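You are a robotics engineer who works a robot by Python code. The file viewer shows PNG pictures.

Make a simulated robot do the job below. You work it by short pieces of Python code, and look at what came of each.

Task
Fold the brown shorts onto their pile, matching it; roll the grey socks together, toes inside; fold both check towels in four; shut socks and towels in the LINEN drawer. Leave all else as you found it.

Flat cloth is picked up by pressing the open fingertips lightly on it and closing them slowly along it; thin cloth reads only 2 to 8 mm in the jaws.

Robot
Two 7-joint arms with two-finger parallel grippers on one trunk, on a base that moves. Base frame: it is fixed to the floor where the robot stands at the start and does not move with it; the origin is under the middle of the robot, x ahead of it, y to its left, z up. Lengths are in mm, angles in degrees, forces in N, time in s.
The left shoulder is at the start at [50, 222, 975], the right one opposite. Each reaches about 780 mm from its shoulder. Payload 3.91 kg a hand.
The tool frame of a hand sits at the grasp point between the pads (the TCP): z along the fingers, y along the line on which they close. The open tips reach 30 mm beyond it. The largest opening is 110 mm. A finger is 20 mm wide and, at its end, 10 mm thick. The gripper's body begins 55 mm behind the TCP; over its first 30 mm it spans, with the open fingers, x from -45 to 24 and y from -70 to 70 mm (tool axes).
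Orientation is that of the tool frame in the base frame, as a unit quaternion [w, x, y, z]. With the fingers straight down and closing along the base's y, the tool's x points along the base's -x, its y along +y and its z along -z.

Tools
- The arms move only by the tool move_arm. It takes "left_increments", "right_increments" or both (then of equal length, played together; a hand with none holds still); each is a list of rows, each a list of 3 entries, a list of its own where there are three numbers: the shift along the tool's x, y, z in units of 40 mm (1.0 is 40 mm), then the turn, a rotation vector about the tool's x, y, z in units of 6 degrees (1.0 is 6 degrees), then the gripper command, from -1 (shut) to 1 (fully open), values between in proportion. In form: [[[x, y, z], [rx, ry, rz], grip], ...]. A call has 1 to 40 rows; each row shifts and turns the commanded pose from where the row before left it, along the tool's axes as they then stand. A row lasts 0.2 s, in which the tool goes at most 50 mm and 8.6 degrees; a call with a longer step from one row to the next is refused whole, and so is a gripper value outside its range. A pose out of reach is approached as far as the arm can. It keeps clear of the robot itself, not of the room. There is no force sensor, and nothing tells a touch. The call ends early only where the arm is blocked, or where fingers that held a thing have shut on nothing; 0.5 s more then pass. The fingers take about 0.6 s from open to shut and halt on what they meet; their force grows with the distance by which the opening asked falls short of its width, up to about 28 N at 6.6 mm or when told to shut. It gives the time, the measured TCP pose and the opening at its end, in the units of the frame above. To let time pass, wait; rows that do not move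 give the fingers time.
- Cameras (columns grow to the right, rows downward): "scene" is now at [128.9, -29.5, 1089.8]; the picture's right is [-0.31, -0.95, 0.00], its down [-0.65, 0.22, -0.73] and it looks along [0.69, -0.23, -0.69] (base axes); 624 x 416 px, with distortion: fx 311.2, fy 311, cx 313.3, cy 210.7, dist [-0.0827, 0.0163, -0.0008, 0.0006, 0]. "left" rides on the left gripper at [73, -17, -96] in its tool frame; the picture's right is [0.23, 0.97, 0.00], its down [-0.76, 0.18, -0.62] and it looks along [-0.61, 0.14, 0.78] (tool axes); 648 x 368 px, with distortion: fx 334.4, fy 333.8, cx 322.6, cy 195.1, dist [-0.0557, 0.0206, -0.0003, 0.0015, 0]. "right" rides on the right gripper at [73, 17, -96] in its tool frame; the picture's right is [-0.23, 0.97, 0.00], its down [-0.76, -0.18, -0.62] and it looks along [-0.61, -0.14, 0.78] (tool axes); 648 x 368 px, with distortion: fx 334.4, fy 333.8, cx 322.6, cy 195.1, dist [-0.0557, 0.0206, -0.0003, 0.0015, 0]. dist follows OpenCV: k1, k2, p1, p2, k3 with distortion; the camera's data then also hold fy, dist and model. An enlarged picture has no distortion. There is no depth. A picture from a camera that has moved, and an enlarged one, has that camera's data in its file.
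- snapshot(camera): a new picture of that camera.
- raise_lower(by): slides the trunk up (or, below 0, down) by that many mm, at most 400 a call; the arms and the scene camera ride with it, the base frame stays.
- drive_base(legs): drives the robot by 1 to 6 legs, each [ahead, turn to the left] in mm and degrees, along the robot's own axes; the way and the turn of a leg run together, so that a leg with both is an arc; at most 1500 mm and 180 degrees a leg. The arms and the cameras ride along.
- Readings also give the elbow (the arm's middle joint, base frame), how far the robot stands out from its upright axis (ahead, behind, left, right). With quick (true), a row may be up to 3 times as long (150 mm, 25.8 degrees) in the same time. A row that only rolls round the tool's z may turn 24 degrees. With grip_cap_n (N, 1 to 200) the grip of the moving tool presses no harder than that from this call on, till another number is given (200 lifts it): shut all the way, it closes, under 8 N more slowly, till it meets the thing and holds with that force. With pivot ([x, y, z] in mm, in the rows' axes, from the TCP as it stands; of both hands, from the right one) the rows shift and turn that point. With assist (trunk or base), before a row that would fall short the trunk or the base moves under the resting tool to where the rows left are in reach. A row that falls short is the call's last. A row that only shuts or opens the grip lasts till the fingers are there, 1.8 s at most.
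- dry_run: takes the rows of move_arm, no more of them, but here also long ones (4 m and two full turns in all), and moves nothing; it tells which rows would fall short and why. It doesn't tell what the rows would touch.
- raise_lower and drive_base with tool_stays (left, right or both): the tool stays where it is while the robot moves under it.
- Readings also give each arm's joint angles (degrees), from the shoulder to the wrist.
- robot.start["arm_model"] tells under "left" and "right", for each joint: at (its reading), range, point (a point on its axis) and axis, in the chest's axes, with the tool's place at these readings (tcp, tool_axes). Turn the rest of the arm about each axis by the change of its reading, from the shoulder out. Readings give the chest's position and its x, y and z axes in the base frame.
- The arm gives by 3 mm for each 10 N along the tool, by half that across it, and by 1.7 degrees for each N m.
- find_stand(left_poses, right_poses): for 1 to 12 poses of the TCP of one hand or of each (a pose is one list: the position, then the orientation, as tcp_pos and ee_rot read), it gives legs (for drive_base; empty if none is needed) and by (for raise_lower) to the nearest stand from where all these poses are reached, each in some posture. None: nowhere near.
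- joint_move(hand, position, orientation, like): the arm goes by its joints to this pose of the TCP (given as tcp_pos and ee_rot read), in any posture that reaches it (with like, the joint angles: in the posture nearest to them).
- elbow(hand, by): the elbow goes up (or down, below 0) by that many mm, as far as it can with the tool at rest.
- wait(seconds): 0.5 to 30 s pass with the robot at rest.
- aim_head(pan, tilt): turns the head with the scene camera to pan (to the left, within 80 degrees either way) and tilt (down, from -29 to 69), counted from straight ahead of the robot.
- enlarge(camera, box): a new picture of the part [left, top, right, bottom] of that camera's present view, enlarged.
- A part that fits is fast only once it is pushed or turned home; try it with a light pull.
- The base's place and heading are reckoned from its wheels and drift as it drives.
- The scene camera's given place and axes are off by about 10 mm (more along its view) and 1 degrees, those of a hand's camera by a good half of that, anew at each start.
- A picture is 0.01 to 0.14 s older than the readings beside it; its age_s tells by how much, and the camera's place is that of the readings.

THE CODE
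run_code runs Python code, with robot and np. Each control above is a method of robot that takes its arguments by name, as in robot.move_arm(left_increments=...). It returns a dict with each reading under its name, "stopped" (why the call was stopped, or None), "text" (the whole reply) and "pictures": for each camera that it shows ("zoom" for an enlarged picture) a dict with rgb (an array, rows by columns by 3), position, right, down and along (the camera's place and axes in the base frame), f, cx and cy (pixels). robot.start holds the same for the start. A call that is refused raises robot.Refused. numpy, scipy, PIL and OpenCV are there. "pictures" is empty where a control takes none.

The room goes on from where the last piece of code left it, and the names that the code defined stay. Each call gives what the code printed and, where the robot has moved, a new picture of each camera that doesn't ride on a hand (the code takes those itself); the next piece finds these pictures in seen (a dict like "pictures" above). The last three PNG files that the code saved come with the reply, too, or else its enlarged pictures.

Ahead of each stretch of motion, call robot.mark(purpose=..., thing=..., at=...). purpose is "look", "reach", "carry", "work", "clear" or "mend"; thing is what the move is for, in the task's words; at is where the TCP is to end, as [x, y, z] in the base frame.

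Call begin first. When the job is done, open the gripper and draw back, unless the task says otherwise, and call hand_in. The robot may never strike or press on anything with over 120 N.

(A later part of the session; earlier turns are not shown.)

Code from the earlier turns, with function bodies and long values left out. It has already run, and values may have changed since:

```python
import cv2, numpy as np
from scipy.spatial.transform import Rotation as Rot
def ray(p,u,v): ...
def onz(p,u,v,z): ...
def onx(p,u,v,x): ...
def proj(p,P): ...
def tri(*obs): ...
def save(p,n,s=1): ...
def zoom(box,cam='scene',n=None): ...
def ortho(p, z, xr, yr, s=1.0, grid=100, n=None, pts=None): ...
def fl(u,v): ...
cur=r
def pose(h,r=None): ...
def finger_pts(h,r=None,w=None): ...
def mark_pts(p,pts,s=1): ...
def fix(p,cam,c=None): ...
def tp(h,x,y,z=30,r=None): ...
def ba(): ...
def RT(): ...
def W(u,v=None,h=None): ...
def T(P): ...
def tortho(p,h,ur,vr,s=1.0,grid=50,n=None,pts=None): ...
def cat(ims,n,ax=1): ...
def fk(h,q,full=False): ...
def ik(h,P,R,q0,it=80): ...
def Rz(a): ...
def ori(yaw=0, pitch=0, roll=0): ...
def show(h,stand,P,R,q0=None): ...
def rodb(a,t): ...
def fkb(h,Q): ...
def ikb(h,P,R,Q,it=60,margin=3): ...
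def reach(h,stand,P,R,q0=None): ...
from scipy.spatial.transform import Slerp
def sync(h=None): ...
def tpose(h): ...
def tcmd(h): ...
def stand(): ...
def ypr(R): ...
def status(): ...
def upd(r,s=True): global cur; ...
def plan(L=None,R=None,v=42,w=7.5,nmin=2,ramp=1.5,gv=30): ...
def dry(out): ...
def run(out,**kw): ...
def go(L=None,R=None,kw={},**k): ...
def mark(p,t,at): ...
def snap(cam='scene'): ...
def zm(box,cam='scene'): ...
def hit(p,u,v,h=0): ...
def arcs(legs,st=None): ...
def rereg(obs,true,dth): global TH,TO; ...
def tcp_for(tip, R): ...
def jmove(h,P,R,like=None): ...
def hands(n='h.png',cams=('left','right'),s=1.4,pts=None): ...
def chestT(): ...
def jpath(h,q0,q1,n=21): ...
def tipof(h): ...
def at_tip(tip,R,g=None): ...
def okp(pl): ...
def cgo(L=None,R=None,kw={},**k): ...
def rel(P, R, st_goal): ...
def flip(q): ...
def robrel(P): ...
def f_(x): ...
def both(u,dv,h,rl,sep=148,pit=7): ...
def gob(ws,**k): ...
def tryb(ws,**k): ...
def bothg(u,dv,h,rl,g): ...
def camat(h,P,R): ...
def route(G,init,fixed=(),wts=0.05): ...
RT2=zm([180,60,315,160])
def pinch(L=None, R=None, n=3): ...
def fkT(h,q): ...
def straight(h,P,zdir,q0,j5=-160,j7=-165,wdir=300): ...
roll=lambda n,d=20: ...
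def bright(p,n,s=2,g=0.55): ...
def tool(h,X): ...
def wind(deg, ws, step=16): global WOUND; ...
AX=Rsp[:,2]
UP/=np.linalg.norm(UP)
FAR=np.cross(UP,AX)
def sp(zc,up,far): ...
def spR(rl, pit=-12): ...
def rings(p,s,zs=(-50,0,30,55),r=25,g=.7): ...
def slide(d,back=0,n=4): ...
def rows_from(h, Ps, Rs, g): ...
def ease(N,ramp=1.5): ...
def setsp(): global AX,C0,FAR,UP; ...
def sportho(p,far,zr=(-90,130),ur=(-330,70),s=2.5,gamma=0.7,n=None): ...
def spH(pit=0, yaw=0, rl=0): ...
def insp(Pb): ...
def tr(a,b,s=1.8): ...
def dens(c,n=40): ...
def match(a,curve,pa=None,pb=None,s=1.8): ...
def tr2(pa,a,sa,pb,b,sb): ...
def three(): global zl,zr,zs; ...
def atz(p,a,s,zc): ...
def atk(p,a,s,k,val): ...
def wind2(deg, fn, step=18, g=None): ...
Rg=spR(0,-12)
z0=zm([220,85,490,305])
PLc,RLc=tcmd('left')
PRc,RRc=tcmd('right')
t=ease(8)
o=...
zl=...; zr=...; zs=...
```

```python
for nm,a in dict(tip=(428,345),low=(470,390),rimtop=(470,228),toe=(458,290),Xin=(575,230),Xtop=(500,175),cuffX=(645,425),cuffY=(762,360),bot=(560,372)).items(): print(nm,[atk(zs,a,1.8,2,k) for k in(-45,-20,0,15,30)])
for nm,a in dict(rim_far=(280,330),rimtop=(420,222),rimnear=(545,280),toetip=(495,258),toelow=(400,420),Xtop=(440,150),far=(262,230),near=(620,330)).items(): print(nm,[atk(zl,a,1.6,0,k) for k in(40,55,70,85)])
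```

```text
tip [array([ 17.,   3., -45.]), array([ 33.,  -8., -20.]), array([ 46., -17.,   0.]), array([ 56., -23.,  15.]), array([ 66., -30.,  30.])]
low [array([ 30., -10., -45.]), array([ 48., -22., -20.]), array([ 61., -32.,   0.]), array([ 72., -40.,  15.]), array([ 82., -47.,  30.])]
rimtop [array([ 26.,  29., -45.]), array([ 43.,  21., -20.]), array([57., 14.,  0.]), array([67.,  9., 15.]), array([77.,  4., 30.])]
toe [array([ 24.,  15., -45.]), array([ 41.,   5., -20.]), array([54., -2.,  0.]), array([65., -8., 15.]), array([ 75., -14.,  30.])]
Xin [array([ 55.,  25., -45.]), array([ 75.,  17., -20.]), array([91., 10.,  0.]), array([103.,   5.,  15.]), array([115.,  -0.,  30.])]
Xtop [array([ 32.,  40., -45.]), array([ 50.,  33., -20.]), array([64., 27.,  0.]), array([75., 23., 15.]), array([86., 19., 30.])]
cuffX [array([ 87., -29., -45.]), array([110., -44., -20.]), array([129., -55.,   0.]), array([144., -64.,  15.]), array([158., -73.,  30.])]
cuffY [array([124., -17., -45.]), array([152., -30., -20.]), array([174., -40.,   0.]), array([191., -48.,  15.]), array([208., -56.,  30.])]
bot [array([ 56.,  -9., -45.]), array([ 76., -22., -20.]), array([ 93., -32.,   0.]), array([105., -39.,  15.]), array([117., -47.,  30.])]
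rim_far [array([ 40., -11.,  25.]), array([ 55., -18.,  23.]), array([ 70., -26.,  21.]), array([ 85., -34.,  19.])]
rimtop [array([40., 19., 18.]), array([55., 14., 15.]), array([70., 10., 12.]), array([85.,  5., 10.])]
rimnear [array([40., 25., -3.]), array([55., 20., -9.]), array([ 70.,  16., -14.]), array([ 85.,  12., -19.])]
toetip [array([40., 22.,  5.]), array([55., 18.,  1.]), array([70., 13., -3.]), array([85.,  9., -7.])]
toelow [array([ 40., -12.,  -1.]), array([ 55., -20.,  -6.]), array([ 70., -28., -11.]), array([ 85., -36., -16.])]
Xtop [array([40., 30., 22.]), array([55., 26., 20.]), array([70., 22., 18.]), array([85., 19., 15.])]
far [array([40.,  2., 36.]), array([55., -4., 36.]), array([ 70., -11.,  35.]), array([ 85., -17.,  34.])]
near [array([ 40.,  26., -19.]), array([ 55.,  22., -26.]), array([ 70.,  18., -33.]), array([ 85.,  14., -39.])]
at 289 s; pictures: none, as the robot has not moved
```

```python
PRc,RRc=tcmd('right')
a=PRc+13*UP-6*FAR
mark('work','sock roll',a-58*AX)
cgo(R=[(PRc+12*UP-6*FAR-8*AX,RRc,0),(a-58*AX+3*UP,RRc,0)],v=14)
z0=zm([250,70,490,250]);bright(z0,'c.png',1.5,0.55)
cgo(R=[(a+5*AX+3*UP,RRc,0)],v=22);status()
zs=zm([250,70,490,250]);bright(zs,'z.png',1.8,0.55);zl=zm([180,0,500,210],'left');bright(zl,'b.png',1.6,0.6)
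```

```text
t 292.5 stand [-193.6, 1113.6, -0.2, 1230.4] stopped: None
  left [ 250.93 1032.13  441.1 ] ypr [105.32 -87.88  26.07] w 12.9 cmd-meas [-0.24  0.77 -0.3 ] q [100.  34. -94. 110. 142.  -1. 162.] el [ 110.84 1489.72  452.  ]
  right [284.44 875.29 456.2 ] ypr [-75.39 -13.31   0.35] w 8.2 cmd-meas [ 1.01  0.33 -0.47] q [120.  42. -94.  71. -60. 107. -69.] el [ 58.45 711.   528.  ]
at 293 s; pictures: scene, c.png, z.png, b.png
```

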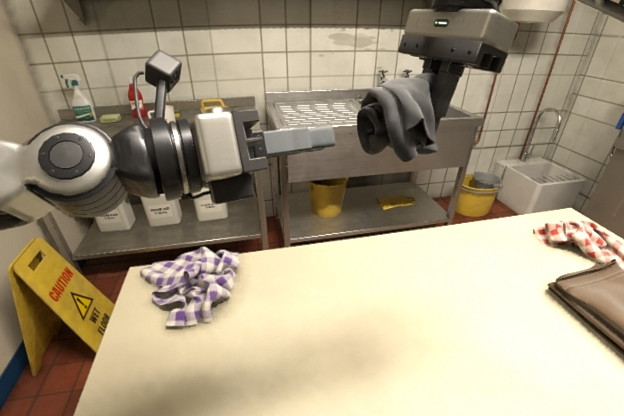

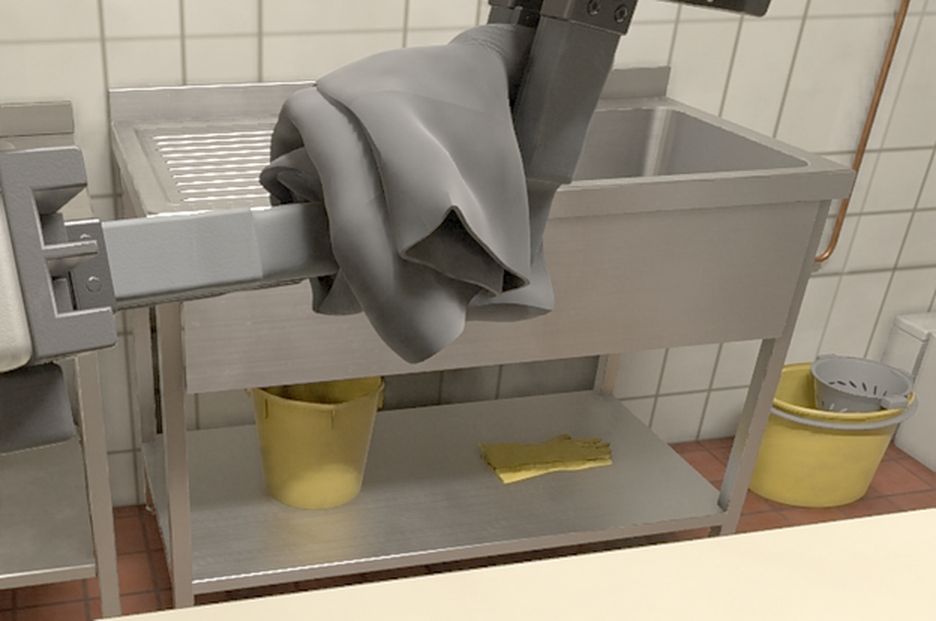

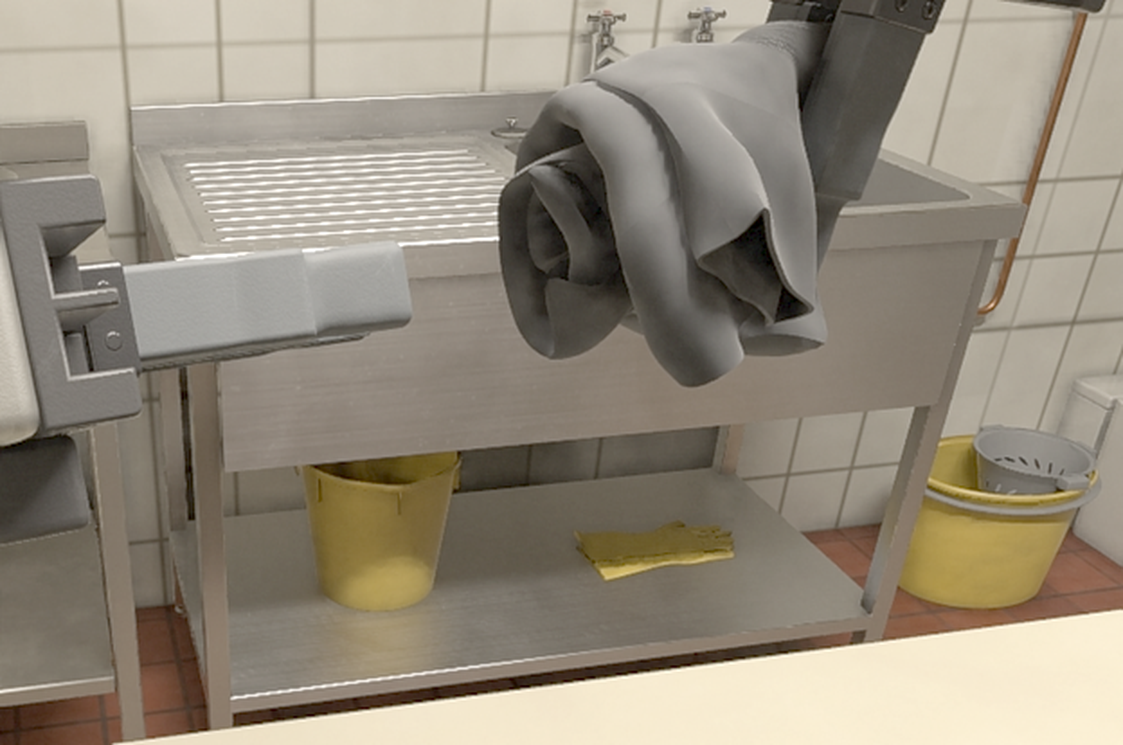

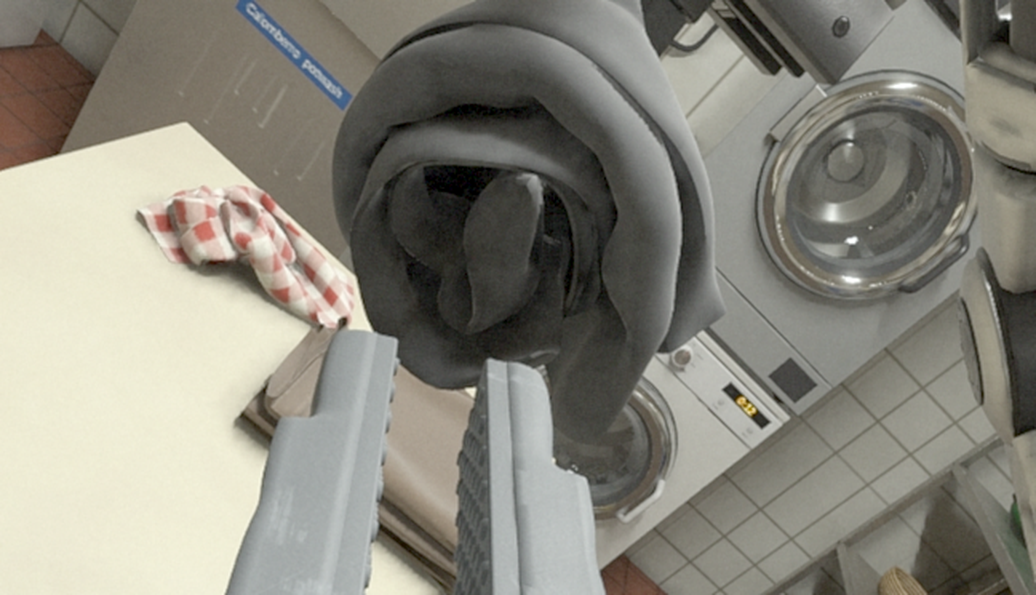

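```python
PT=zm([128,238,263,332]);save(PT,'z.png',2)
tortho(PT,10,(380,680),(1090,1430),3,50,n='o.png')
save(RT2,'a.png',2)
```

```text
at 293 s; pictures: z.png, o.png, a.png
```

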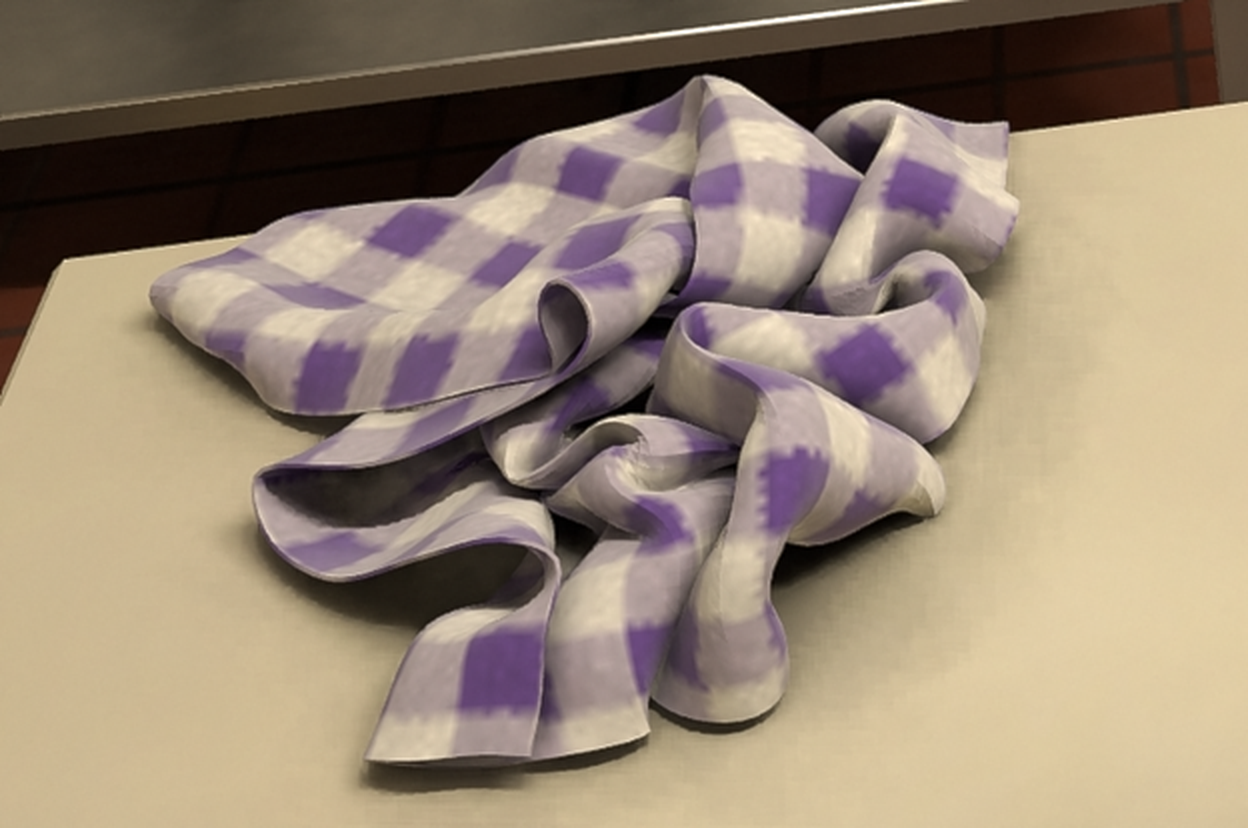

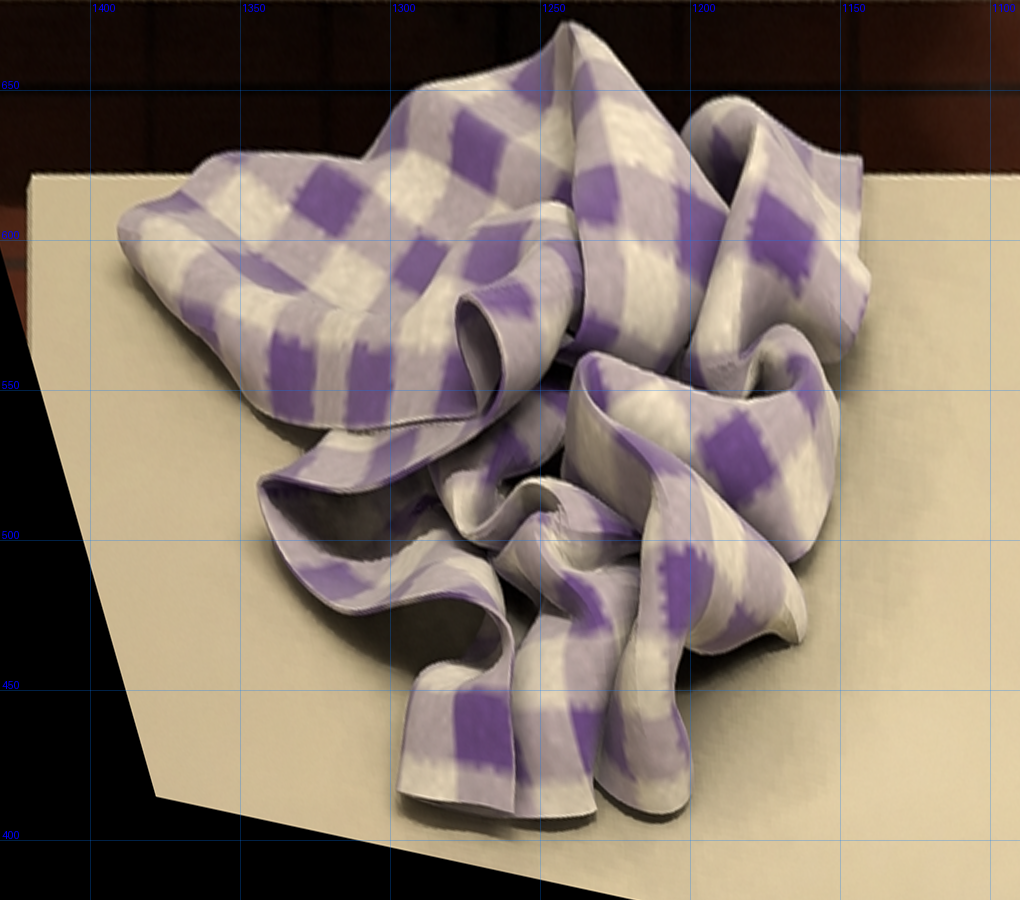

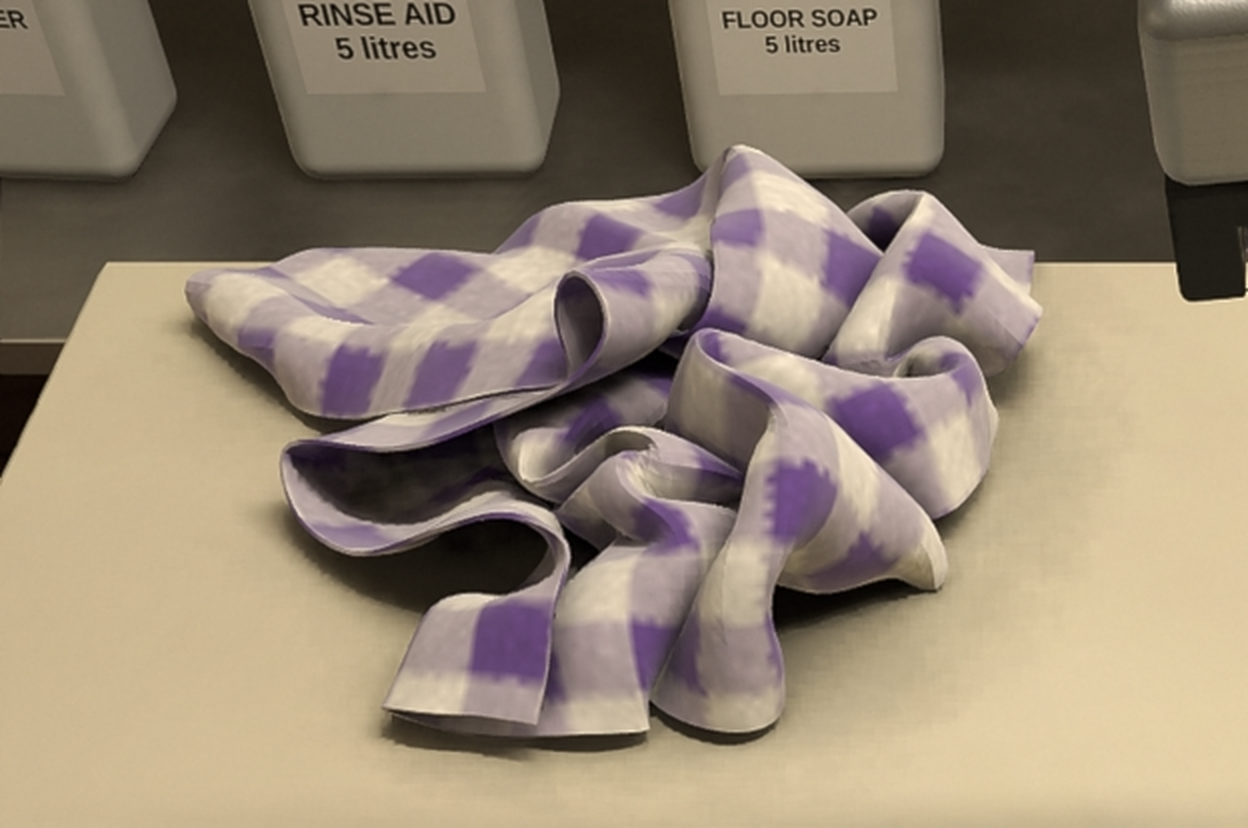

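```python
def trT(*obs):
    X,e=tri(*obs);return T(X).round(1),e
for nm,a,b in(('corner',(530,757),(538,722)),('fold',(366,761),(385,710)),('hemR',(648,735),(648,730)),('arch',(557,560),(567,550)),('far corner',(1008,123),(1033,252))):
    print(nm,trT((PT,a[0]/2,a[1]/2),(RT2,b[0]/2,b[1]/2)))
print(T(PT['position']),T(RT2['position']))
ql=cur['left_joint angles'];qr=cur['right_joint angles']
for R_ in(ori(0,20,0),ori(180,-20,0),ori(-90,0,20),ori(90,0,-20)):
    print(R_[:,2]);show('left',stand(),(420,1275,40),R_,ql)
for P_,R_ in(((75,515,36),ori(-90,-22,40)),((90,515,36),ori(-100,-22,35))):
    print(R_[:,2]);show('right',stand(),P_,R_,qr)
print(tcmd('right')[1])
```

```text
corner (array([ 404.3, 1256.5,   15.1]), [0.5, 0.5])
fold (array([ 418.7, 1298.2,    6.6]), [0.4, 0.4])
hemR (array([ 413.8, 1232.6,    4.4]), [0.3, 0.3])
arch (array([ 452.2, 1253.5,   29.4]), [0.3, 0.3])
far corner (array([ 640.3, 1143.6,   -1. ]), [0.1, 0.1])
[ -43.42 1083.8   547.39] [ -56.9  1107.97  408.95]
[ 0.34  0.   -0.94]
left [ 420 1275   40] q [ 71.  21. -94.  56.  67. -56.  44.] err 0 0 sh [-143. 1336.  410.] el [ 126. 1422.  315.] wr [ 355. 1275.  219.]
[ 0.34 -0.   -0.94]
left [ 420 1275   40] q [  72.   21.  -98.   55.   69.  -54. -136.] err 0 0 sh [-143. 1336.  410.] el [ 129. 1422.  322.] wr [ 355. 1275.  219.]
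[ 0.34  0.   -0.94]
left [ 420 1275   40] q [ 72.  21. -97.  55.  69. -54. -46.] err 0 0 sh [-143. 1336.  410.] el [ 128. 1422.  320.] wr [ 355. 1275.  219.]
[ 0.34 -0.   -0.94]
left [ 420 1275   40] q [  73.   21. -100.   55.   71.  -53.  135.] err 0 0 sh [-143. 1336.  410.] el [ 130. 1421.  326.] wr [ 355. 1275.  219.]
[ 0.6   0.37 -0.71]
right [ 75 515  36] q [ 155.  133. -138.   64.  -83.   77. -156.] err 0 0 sh [-144.  891.  410.] el [-215.  665.  229.] wr [-38. 444. 171.]
[ 0.59  0.28 -0.76]
right [ 90 515  36] q [ 152.  133. -140.   70.  -86.   69. -140.] err 0 0 sh [-144.  891.  410.] el [-222.  663.  234.] wr [-22. 462. 180.]
[[-0.25  0.97 -0.05]
 [ 0.94  0.25  0.22]
 [ 0.23  0.01 -0.97]]
at 293 s; pictures: none, as the robot has not moved
```

```python
Rp=ori(-105,-22,38);Rl=ori(0,18,0)
pl=plan(R=[((200,660,230),ori(-92,-18,20),0),((112,520,85),Rp,0),((108,515,58),Rp,0),((84,521,38),Rp,0)],
        L=[((300,1170,300),Slerp([0,1],Rot.from_matrix([tcmd('left')[1],Rl]))(0.6).as_matrix(),35),at_tip((405,1272,100),Rl,56),at_tip((410,1274,85),Rl,56),at_tip((415,1275,70),Rl,56)],v=[42,36,16,12])
if okp(pl):
    mark('carry','sock roll',(84,521,38));run(pl);status()
    r=robot.aim_head(pan=-55,tilt=42);upd(r,False)
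    zs=zm([230,130,470,290]);bright(zs,'z.png',1.8,0.7);zr=snap('right');bright(zr,'a.png',1.5,0.6);zl=snap('left');bright(zl,'b.png',1.7,0.9)
```

```text
t 298.6 stand [-193.6, 1113.6, -0.2, 1230.4] stopped: None
  left [ 404.47 1273.98   97.6 ] ypr [ 0.13 17.91 -0.03] w 57.1 cmd-meas [1.26 1.02 0.93] q [  83.   25. -105.   67.   77.  -58.   49.] el [ 133.15 1444.97  372.  ]
  right [ 83.67 521.36  38.6 ] ypr [-105.11  -22.04   38.08] w 7.9 cmd-meas [ 0.33 -0.36 -0.6 ] q [ 141.  130. -142.   76.  -75.   56. -138.] el [-250.45  660.27  259.  ]
at 300 s; pictures: scene, z.png, a.png, b.png
```

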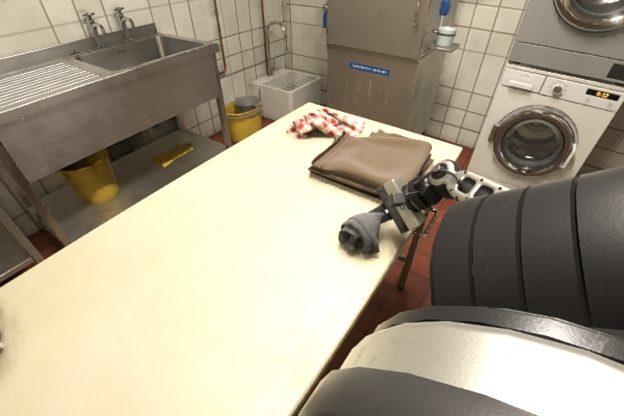

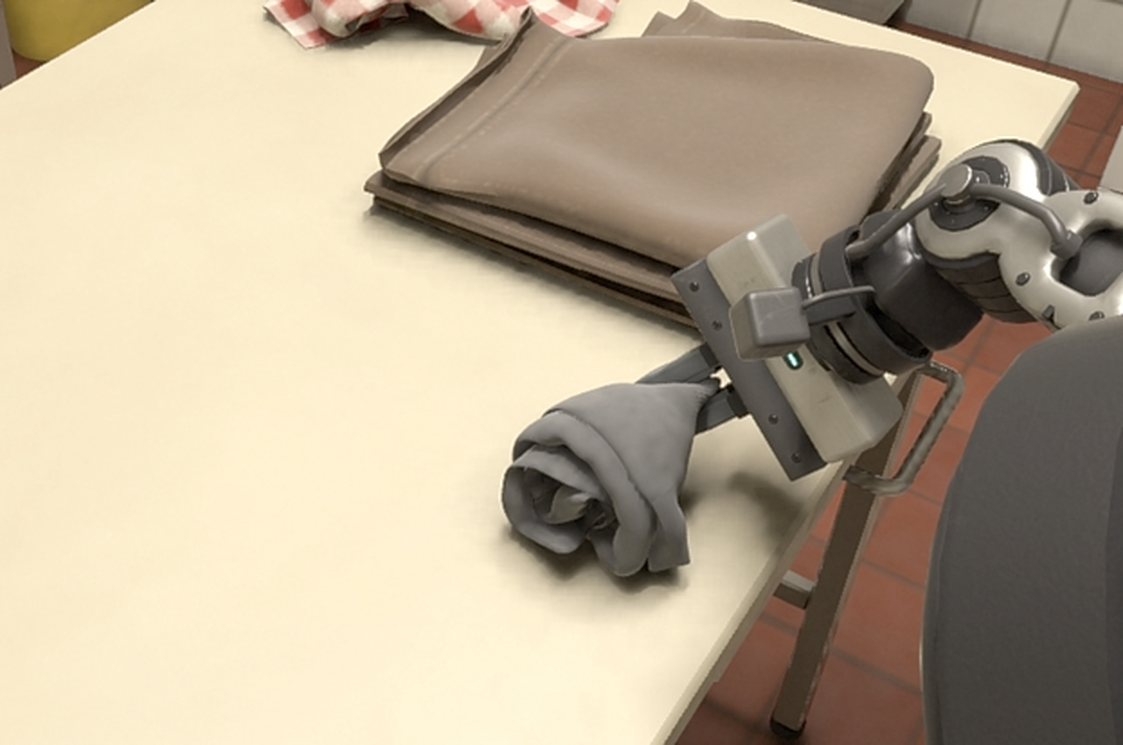

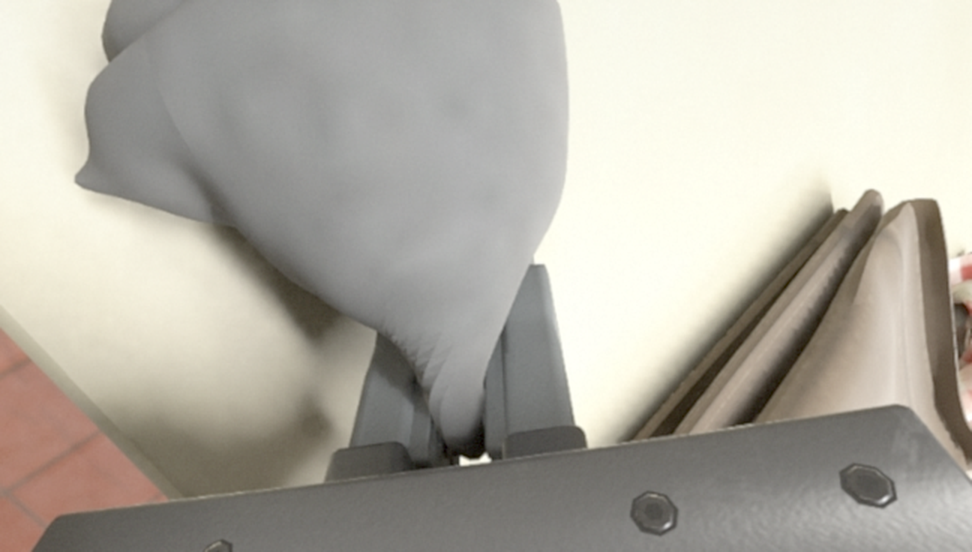

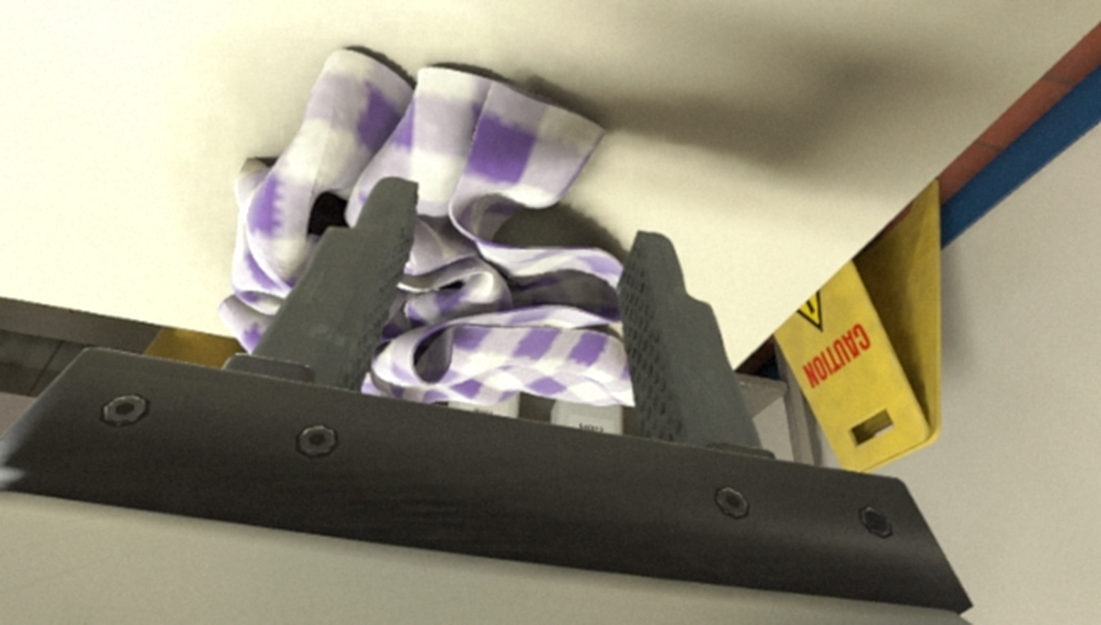

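```python
Rq=ori(-105,-12,54);P1=np.array([72,524,34.])
pl=plan(R=[(P1,Rq,0)],v=8,w=4)
if okp(pl):
    mark('carry','sock roll',P1);run(pl);status()
    zs=zm([300,180,440,275]);bright(zs,'z.png',1.8,0.7);zr=snap('right');bright(zr,'a.png',1.5,0.6)
```

```text
t 301.9 stand [-193.6, 1113.6, -0.3, 1229.7] stopped: None
  left [ 404.36 1274.06   97.9 ] ypr [ 0.13 17.91 -0.03] w 57.1 cmd-meas [1.37 0.94 0.63] q [  83.   25. -105.   67.   77.  -59.   49.] el [ 133.15 1444.97  372.  ]
  right [ 71.05 524.87  34.4 ] ypr [-104.92  -11.94   53.93] w 7.9 cmd-meas [ 0.95 -0.87 -0.4 ] q [ 138.  144. -137.   85.  -75.   40. -150.] el [-290.73  708.88  227.  ]
at 302 s; pictures: scene, z.png, a.png
```

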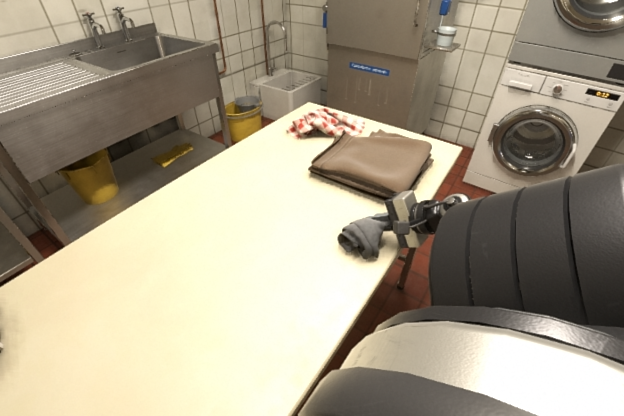

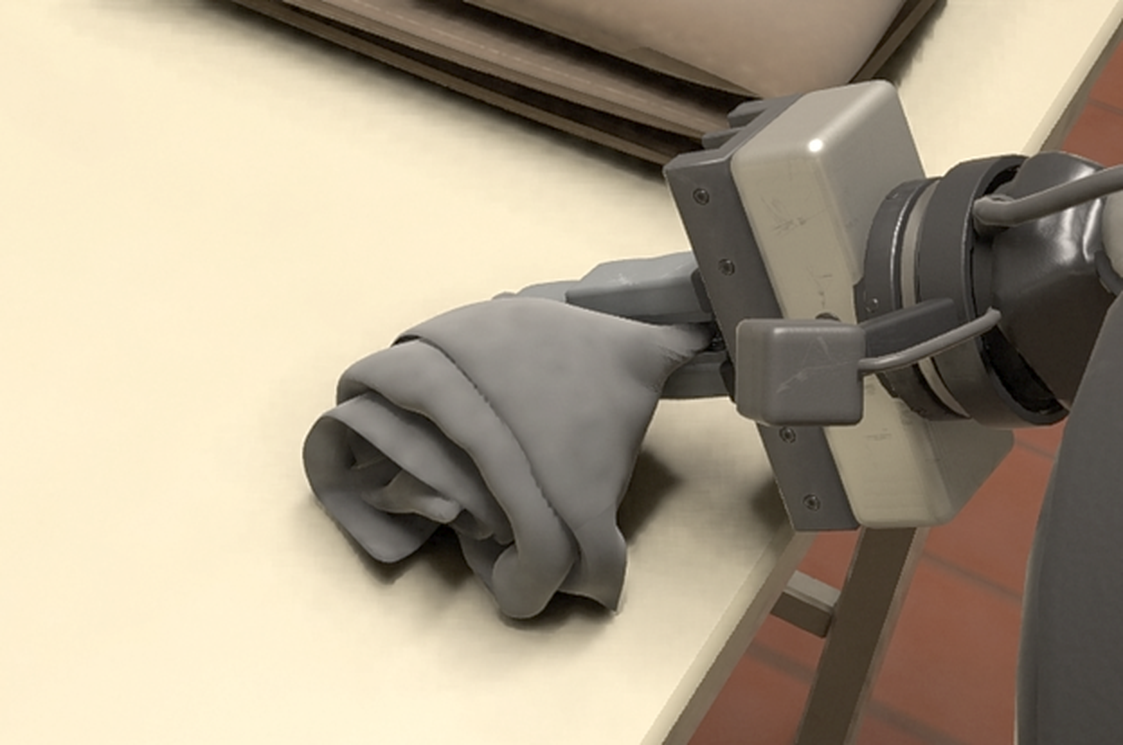

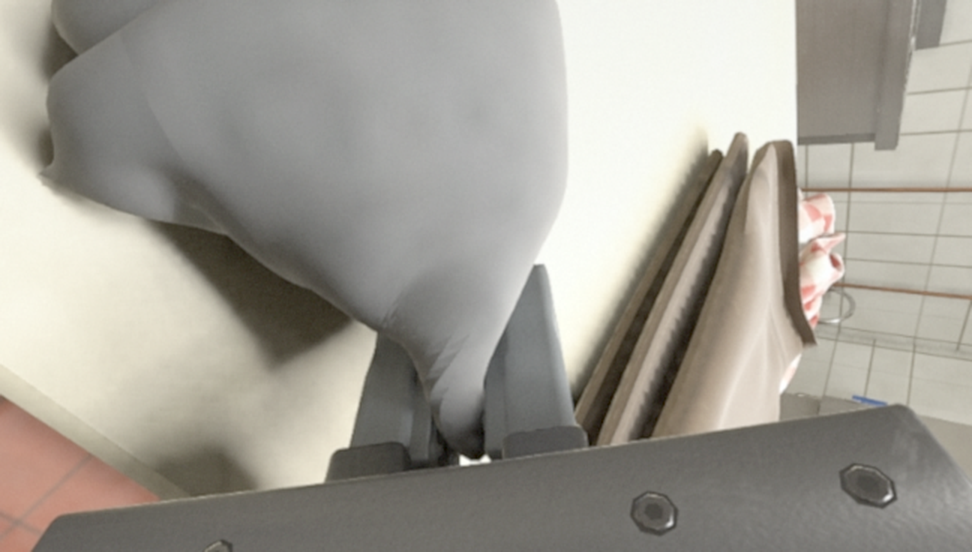

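```python
Rq=ori(-105,-10,50);P1=np.array([46,534,35.])
pl=plan(R=[(P1,Rq,0)],v=9,w=4)
if okp(pl):
    mark('carry','sock roll',P1);run(pl);status()
    zs=zm([305,185,445,280]);bright(zs,'z.png',1.8,0.7);zr=snap('right');bright(zr,'a.png',1.5,0.6)
```

```text
t 303.4 stand [-193.6, 1113.6, -0.3, 1229.7] stopped: None
  left [ 404.46 1274.08   97.9 ] ypr [ 0.13 17.91 -0.03] w 57.1 cmd-meas [1.27 0.92 0.63] q [  83.   25. -105.   67.   77.  -59.   49.] el [ 133.15 1444.97  372.  ]
  right [ 46.17 534.91  35.7 ] ypr [-104.96   -9.89   49.62] w 7.9 cmd-meas [-0.17 -0.91 -0.7 ] q [ 127.  142. -138.   91.  -75.   33. -143.] el [-316.59  700.14  262.  ]
at 304 s; pictures: scene, z.png, a.png
```

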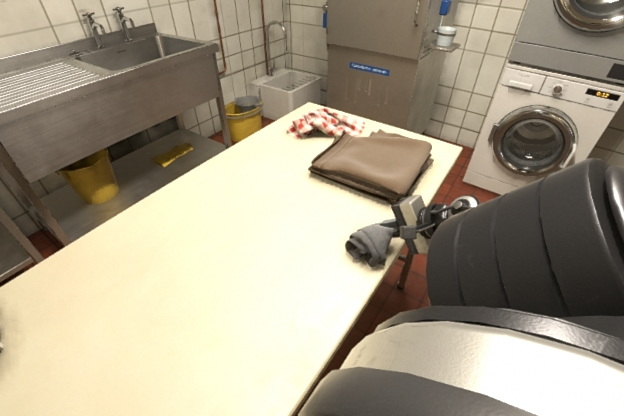

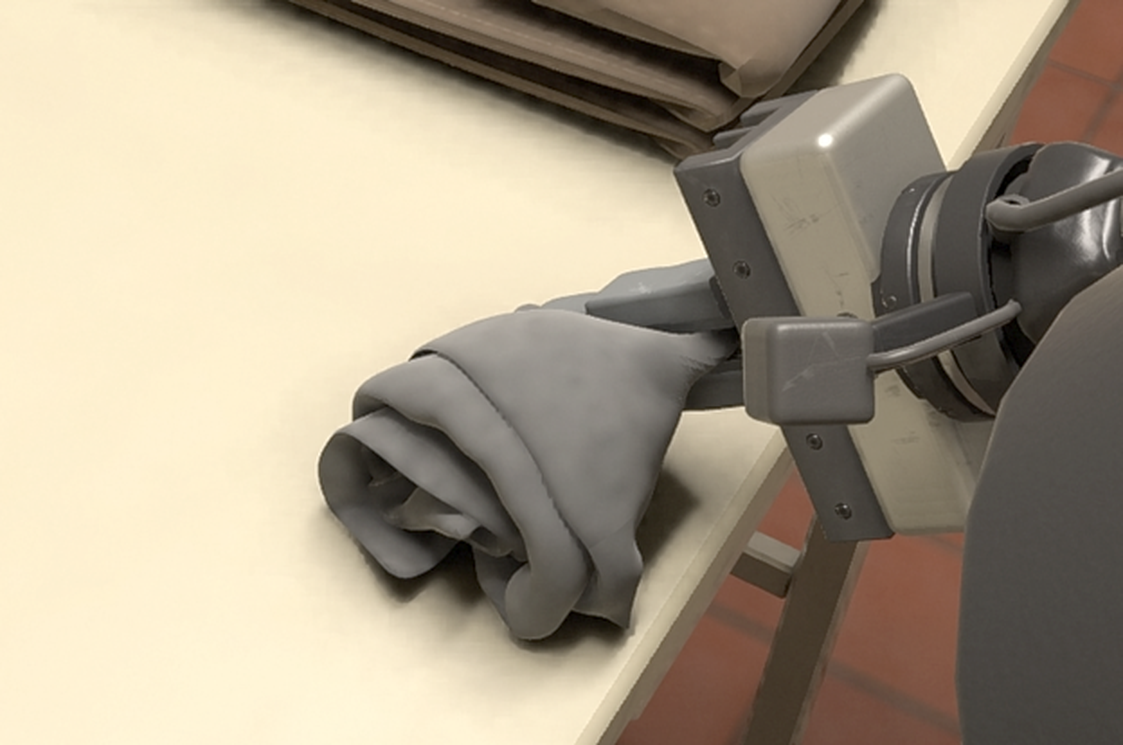

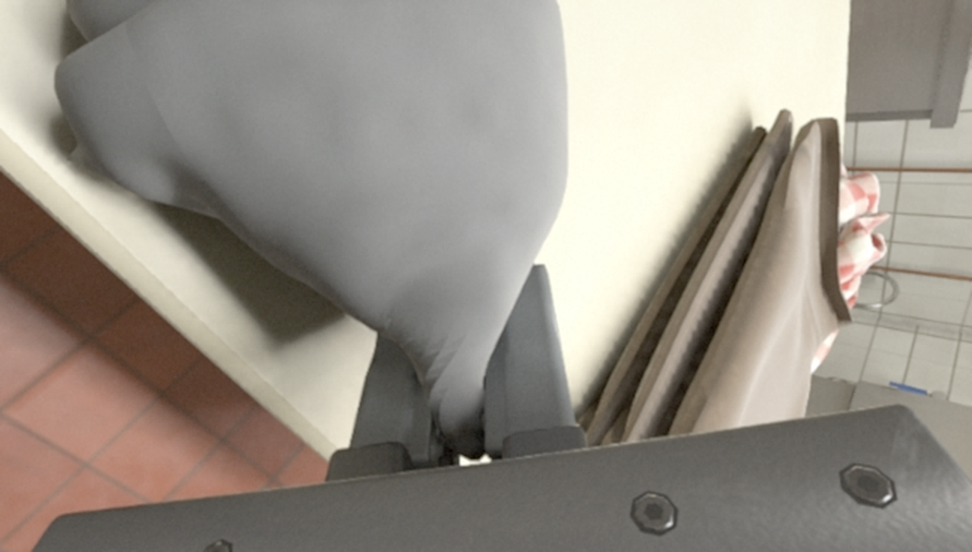

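```python
PRc,RRc=tcmd('right');ax=np.array([np.sin(np.radians(15)),np.cos(np.radians(15)),0]);y_=RRc[:,1]
Pa=PRc+17*y_
pl=plan(R=[(Pa,RRc,42),(Pa-34*ax+[8,0,8],ori(-105,-10,46),46),(Pa-36*ax+[20,0,75],ori(-100,-15,32),46),((190,760,260),ori(-85,-35,10),46)],v=[10,12,30,42],gv=12)
if okp(pl):
    mark('clear','sock roll',(190,760,260));run(pl);status()
    zs=zm([305,185,445,280]);bright(zs,'z.png',1.8,0.7)
```

```text
t 308.8 stand [-193.7, 1113.6, -0.3, 1229.9] stopped: None
  left [ 404.72 1274.33   97.7 ] ypr [ 0.13 17.91 -0.03] w 57.1 cmd-meas [1.01 0.67 0.83] q [  83.   25. -105.   67.   77.  -59.   49.] el [ 133.15 1444.97  372.  ]
  right [188.85 760.97 260.1 ] ypr [-85.14 -34.87  10.06] w 45.9 cmd-meas [ 1.15 -0.97 -0.1 ] q [ 107.   87. -107.  102.  -55.   76.  -88.] el [-113.13  597.68  414.  ]
at 309 s; pictures: scene, z.png
```

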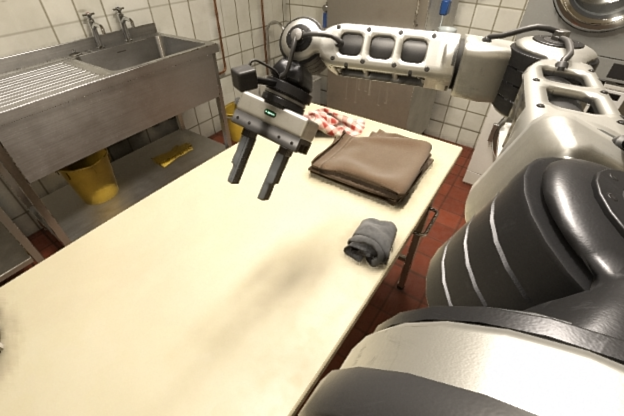

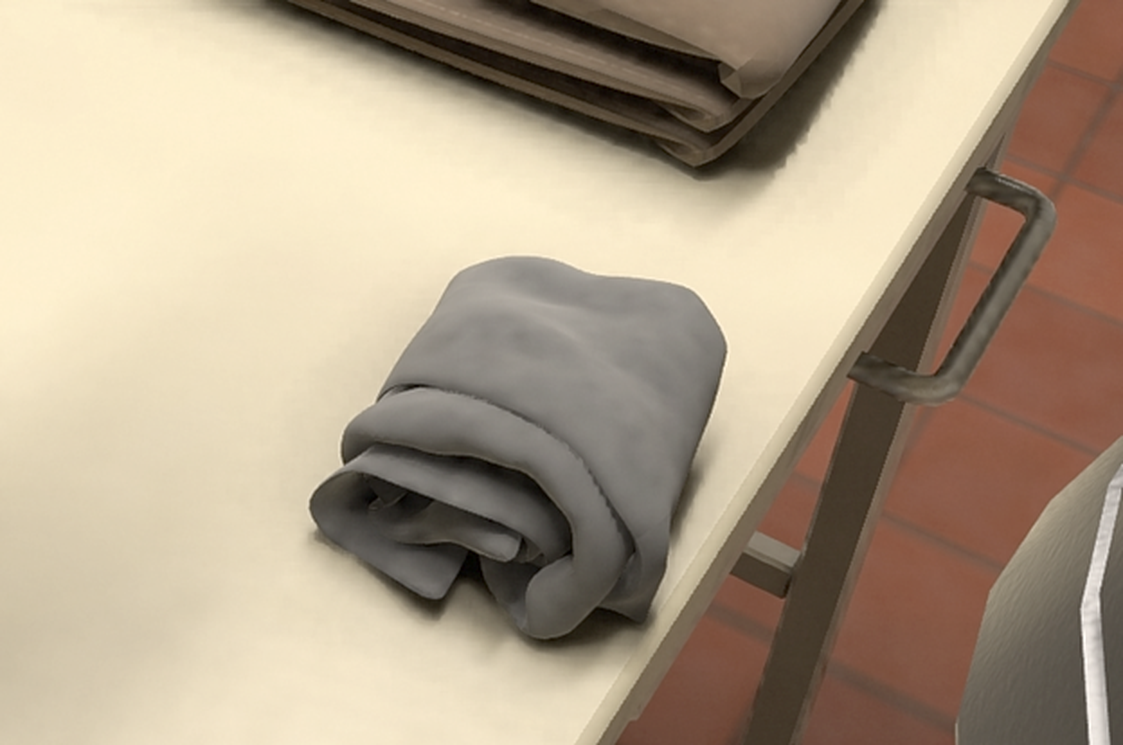

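```python
SOCK=zs
mark('look','purple towel',tcmd('left')[0])
r=robot.aim_head(pan=5,tilt=32);upd(r,False)
p=snap('scene');uv=proj(p,W(430,1260,10)[None])[0];print(uv)
zs=zm([uv[0]-52,uv[1]-45,uv[0]+52,uv[1]+24]);save(zs,'z.png',1.8)
zl=zm([190,10,390,160],'left');save(zl,'b.png',1.8)
```

```text
[266.04 299.76]
at 311 s; pictures: scene, z.png, b.png
```

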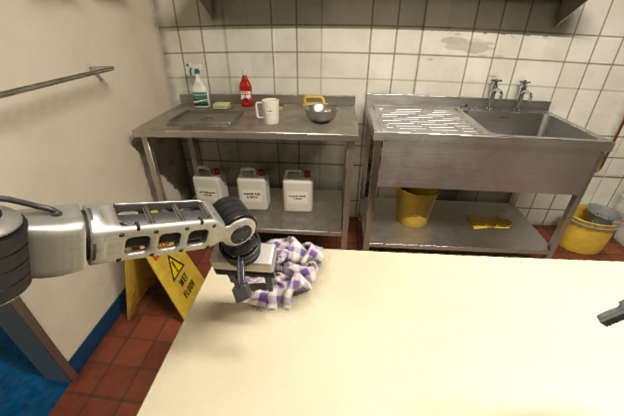

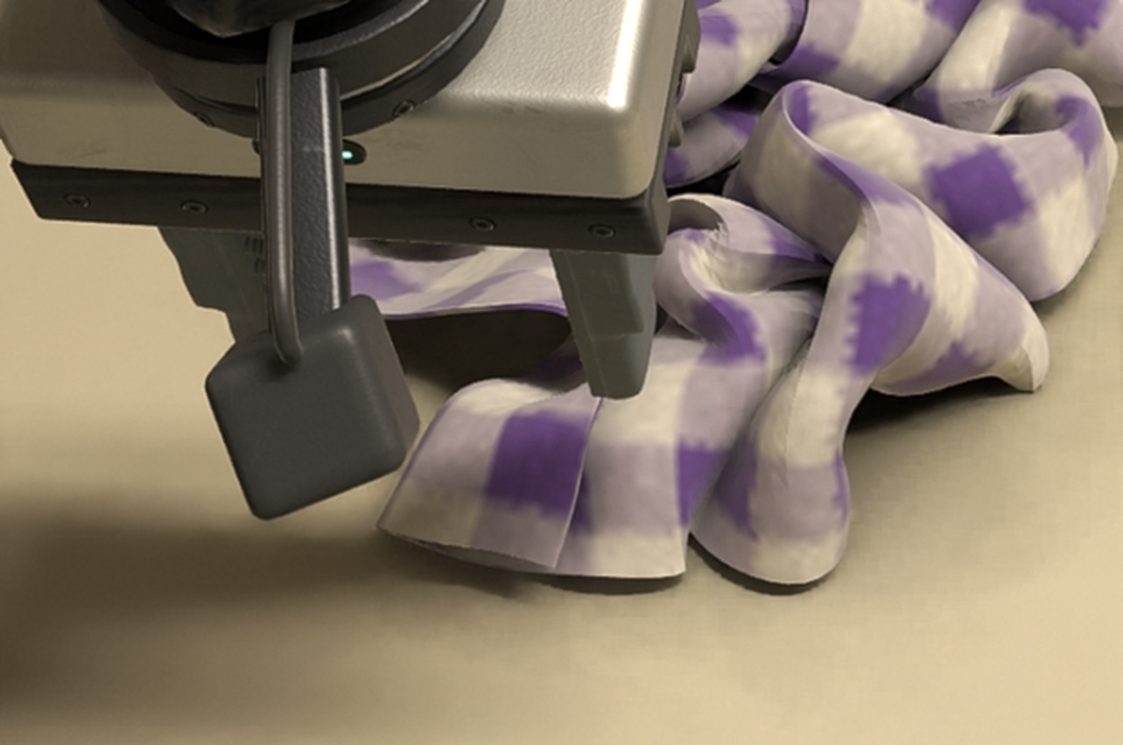

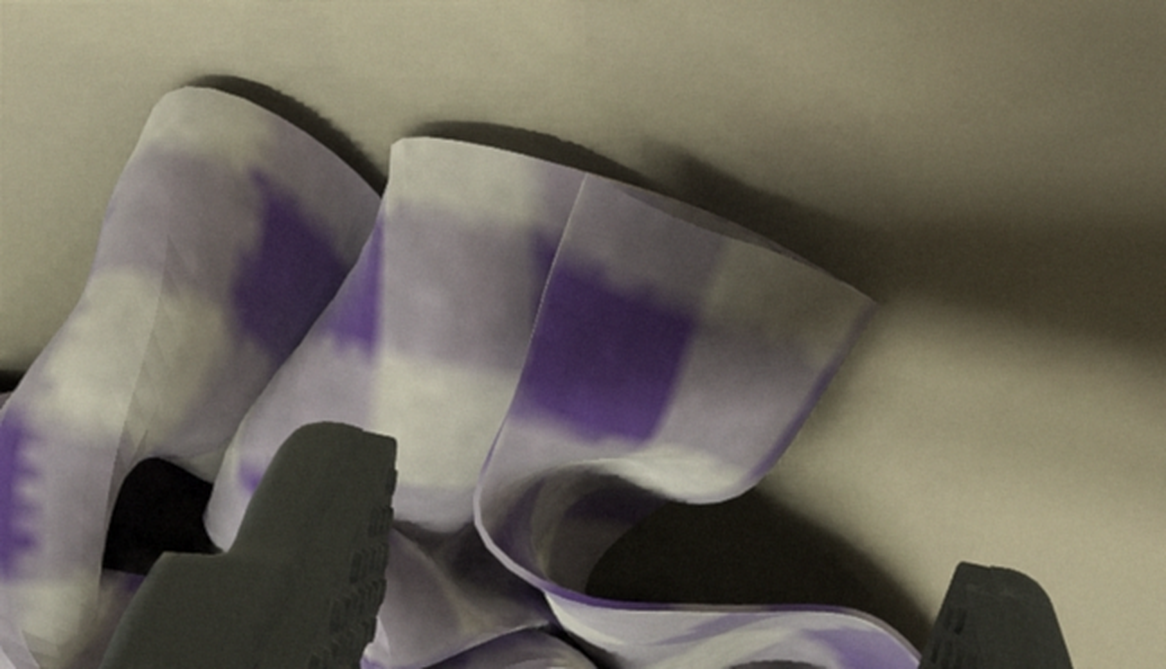

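```python
for nm,a,b in(('corner',(556,567),(586,175)),('fold',(377,525),(878,303)),('hemR',(684,572),(392,143)),('flap edge purple near',(570,520),(562,255)),('flap edge purple far',(590,425),(510,415)),('flap purple mid near',(485,495),(698,318)),('flap purple mid far',(508,420),(650,440)),('lower white/grey',(675,525),(385,203)),('lower 2',(678,447),(380,355))):
    print(nm,trT((zs,a[0]/1.8,a[1]/1.8),(zl,b[0]/1.8,b[1]/1.8)))
print(T(zs['position']),T(zl['position']))
```

```text
corner (array([ 408.8, 1257.7,   10.4]), [0.4, 0.4])
fold (array([ 419.2, 1298.5,    7.1]), [0.2, 0.2])
hemR (array([ 416. , 1232.7,    3. ]), [0.4, 0.4])
flap edge purple near (array([ 417.8, 1256.4,   14.4]), [0.4, 0.4])
flap edge purple far (array([ 429.9, 1253.5,   30.8]), [1.0, 1.0])
flap purple mid near (array([ 420.3, 1274.7,   17.3]), [0.2, 0.2])
flap purple mid far (array([ 432. , 1271.6,   27.9]), [0.6, 0.6])
lower white/grey (array([ 416.3, 1234.1,   15.8]), [0.3, 0.3])
lower 2 (array([ 431.8, 1235.7,   23.5]), [0.8, 0.8])
[ -38.73 1117.6   546.99] [ 299.63 1263.06  173.23]
at 311 s; pictures: none, as the robot has not moved
```

```python
Rl=ori(0,43,0);tip=np.array([423.5,1269,16.])
mark('reach','purple towel',tip-30*Rl[:,2])
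cgo(L=[at_tip(tip-30*Rl[:,2],Rl,43),at_tip(tip,Rl,42)],v=[20,12])
pinch(L=np.array([0,14,0.]),n=4);print(cur['left_width'])
zl=zm([190,60,450,250],'left');save(zl,'c.png',1.5)
mark('carry','purple towel',(380,1270,110))
cgo(L=[at_tip((408,1280,70),Rl,0)],v=20);status()
zs=zm([200,235,340,328]);save(zs,'z.png',1.8);zl=zm([130,0,500,260],'left');save(zl,'b.png',1.6)
```

```text
1.7
t 315.1 stand [-193.6, 1113.6, -0.3, 1230.1] stopped: None
  left [ 385.96 1279.17   91.6 ] ypr [ 0.1  42.88 -0.09] w 1.3 cmd-meas [1.58 0.83 0.34] q [  80.   35. -110.   90.   32.  -51.   87.] el [ 108.52 1491.33  359.  ]
  right [189.1  760.71 260.1 ] ypr [-85.17 -34.96  10.13] w 45.9 cmd-meas [ 0.9  -0.71 -0.1 ] q [ 107.   87. -107.  102.  -55.   76.  -88.] el [-113.13  597.68  414.  ]
at 315 s; pictures: scene, c.png, z.png, b.png
```

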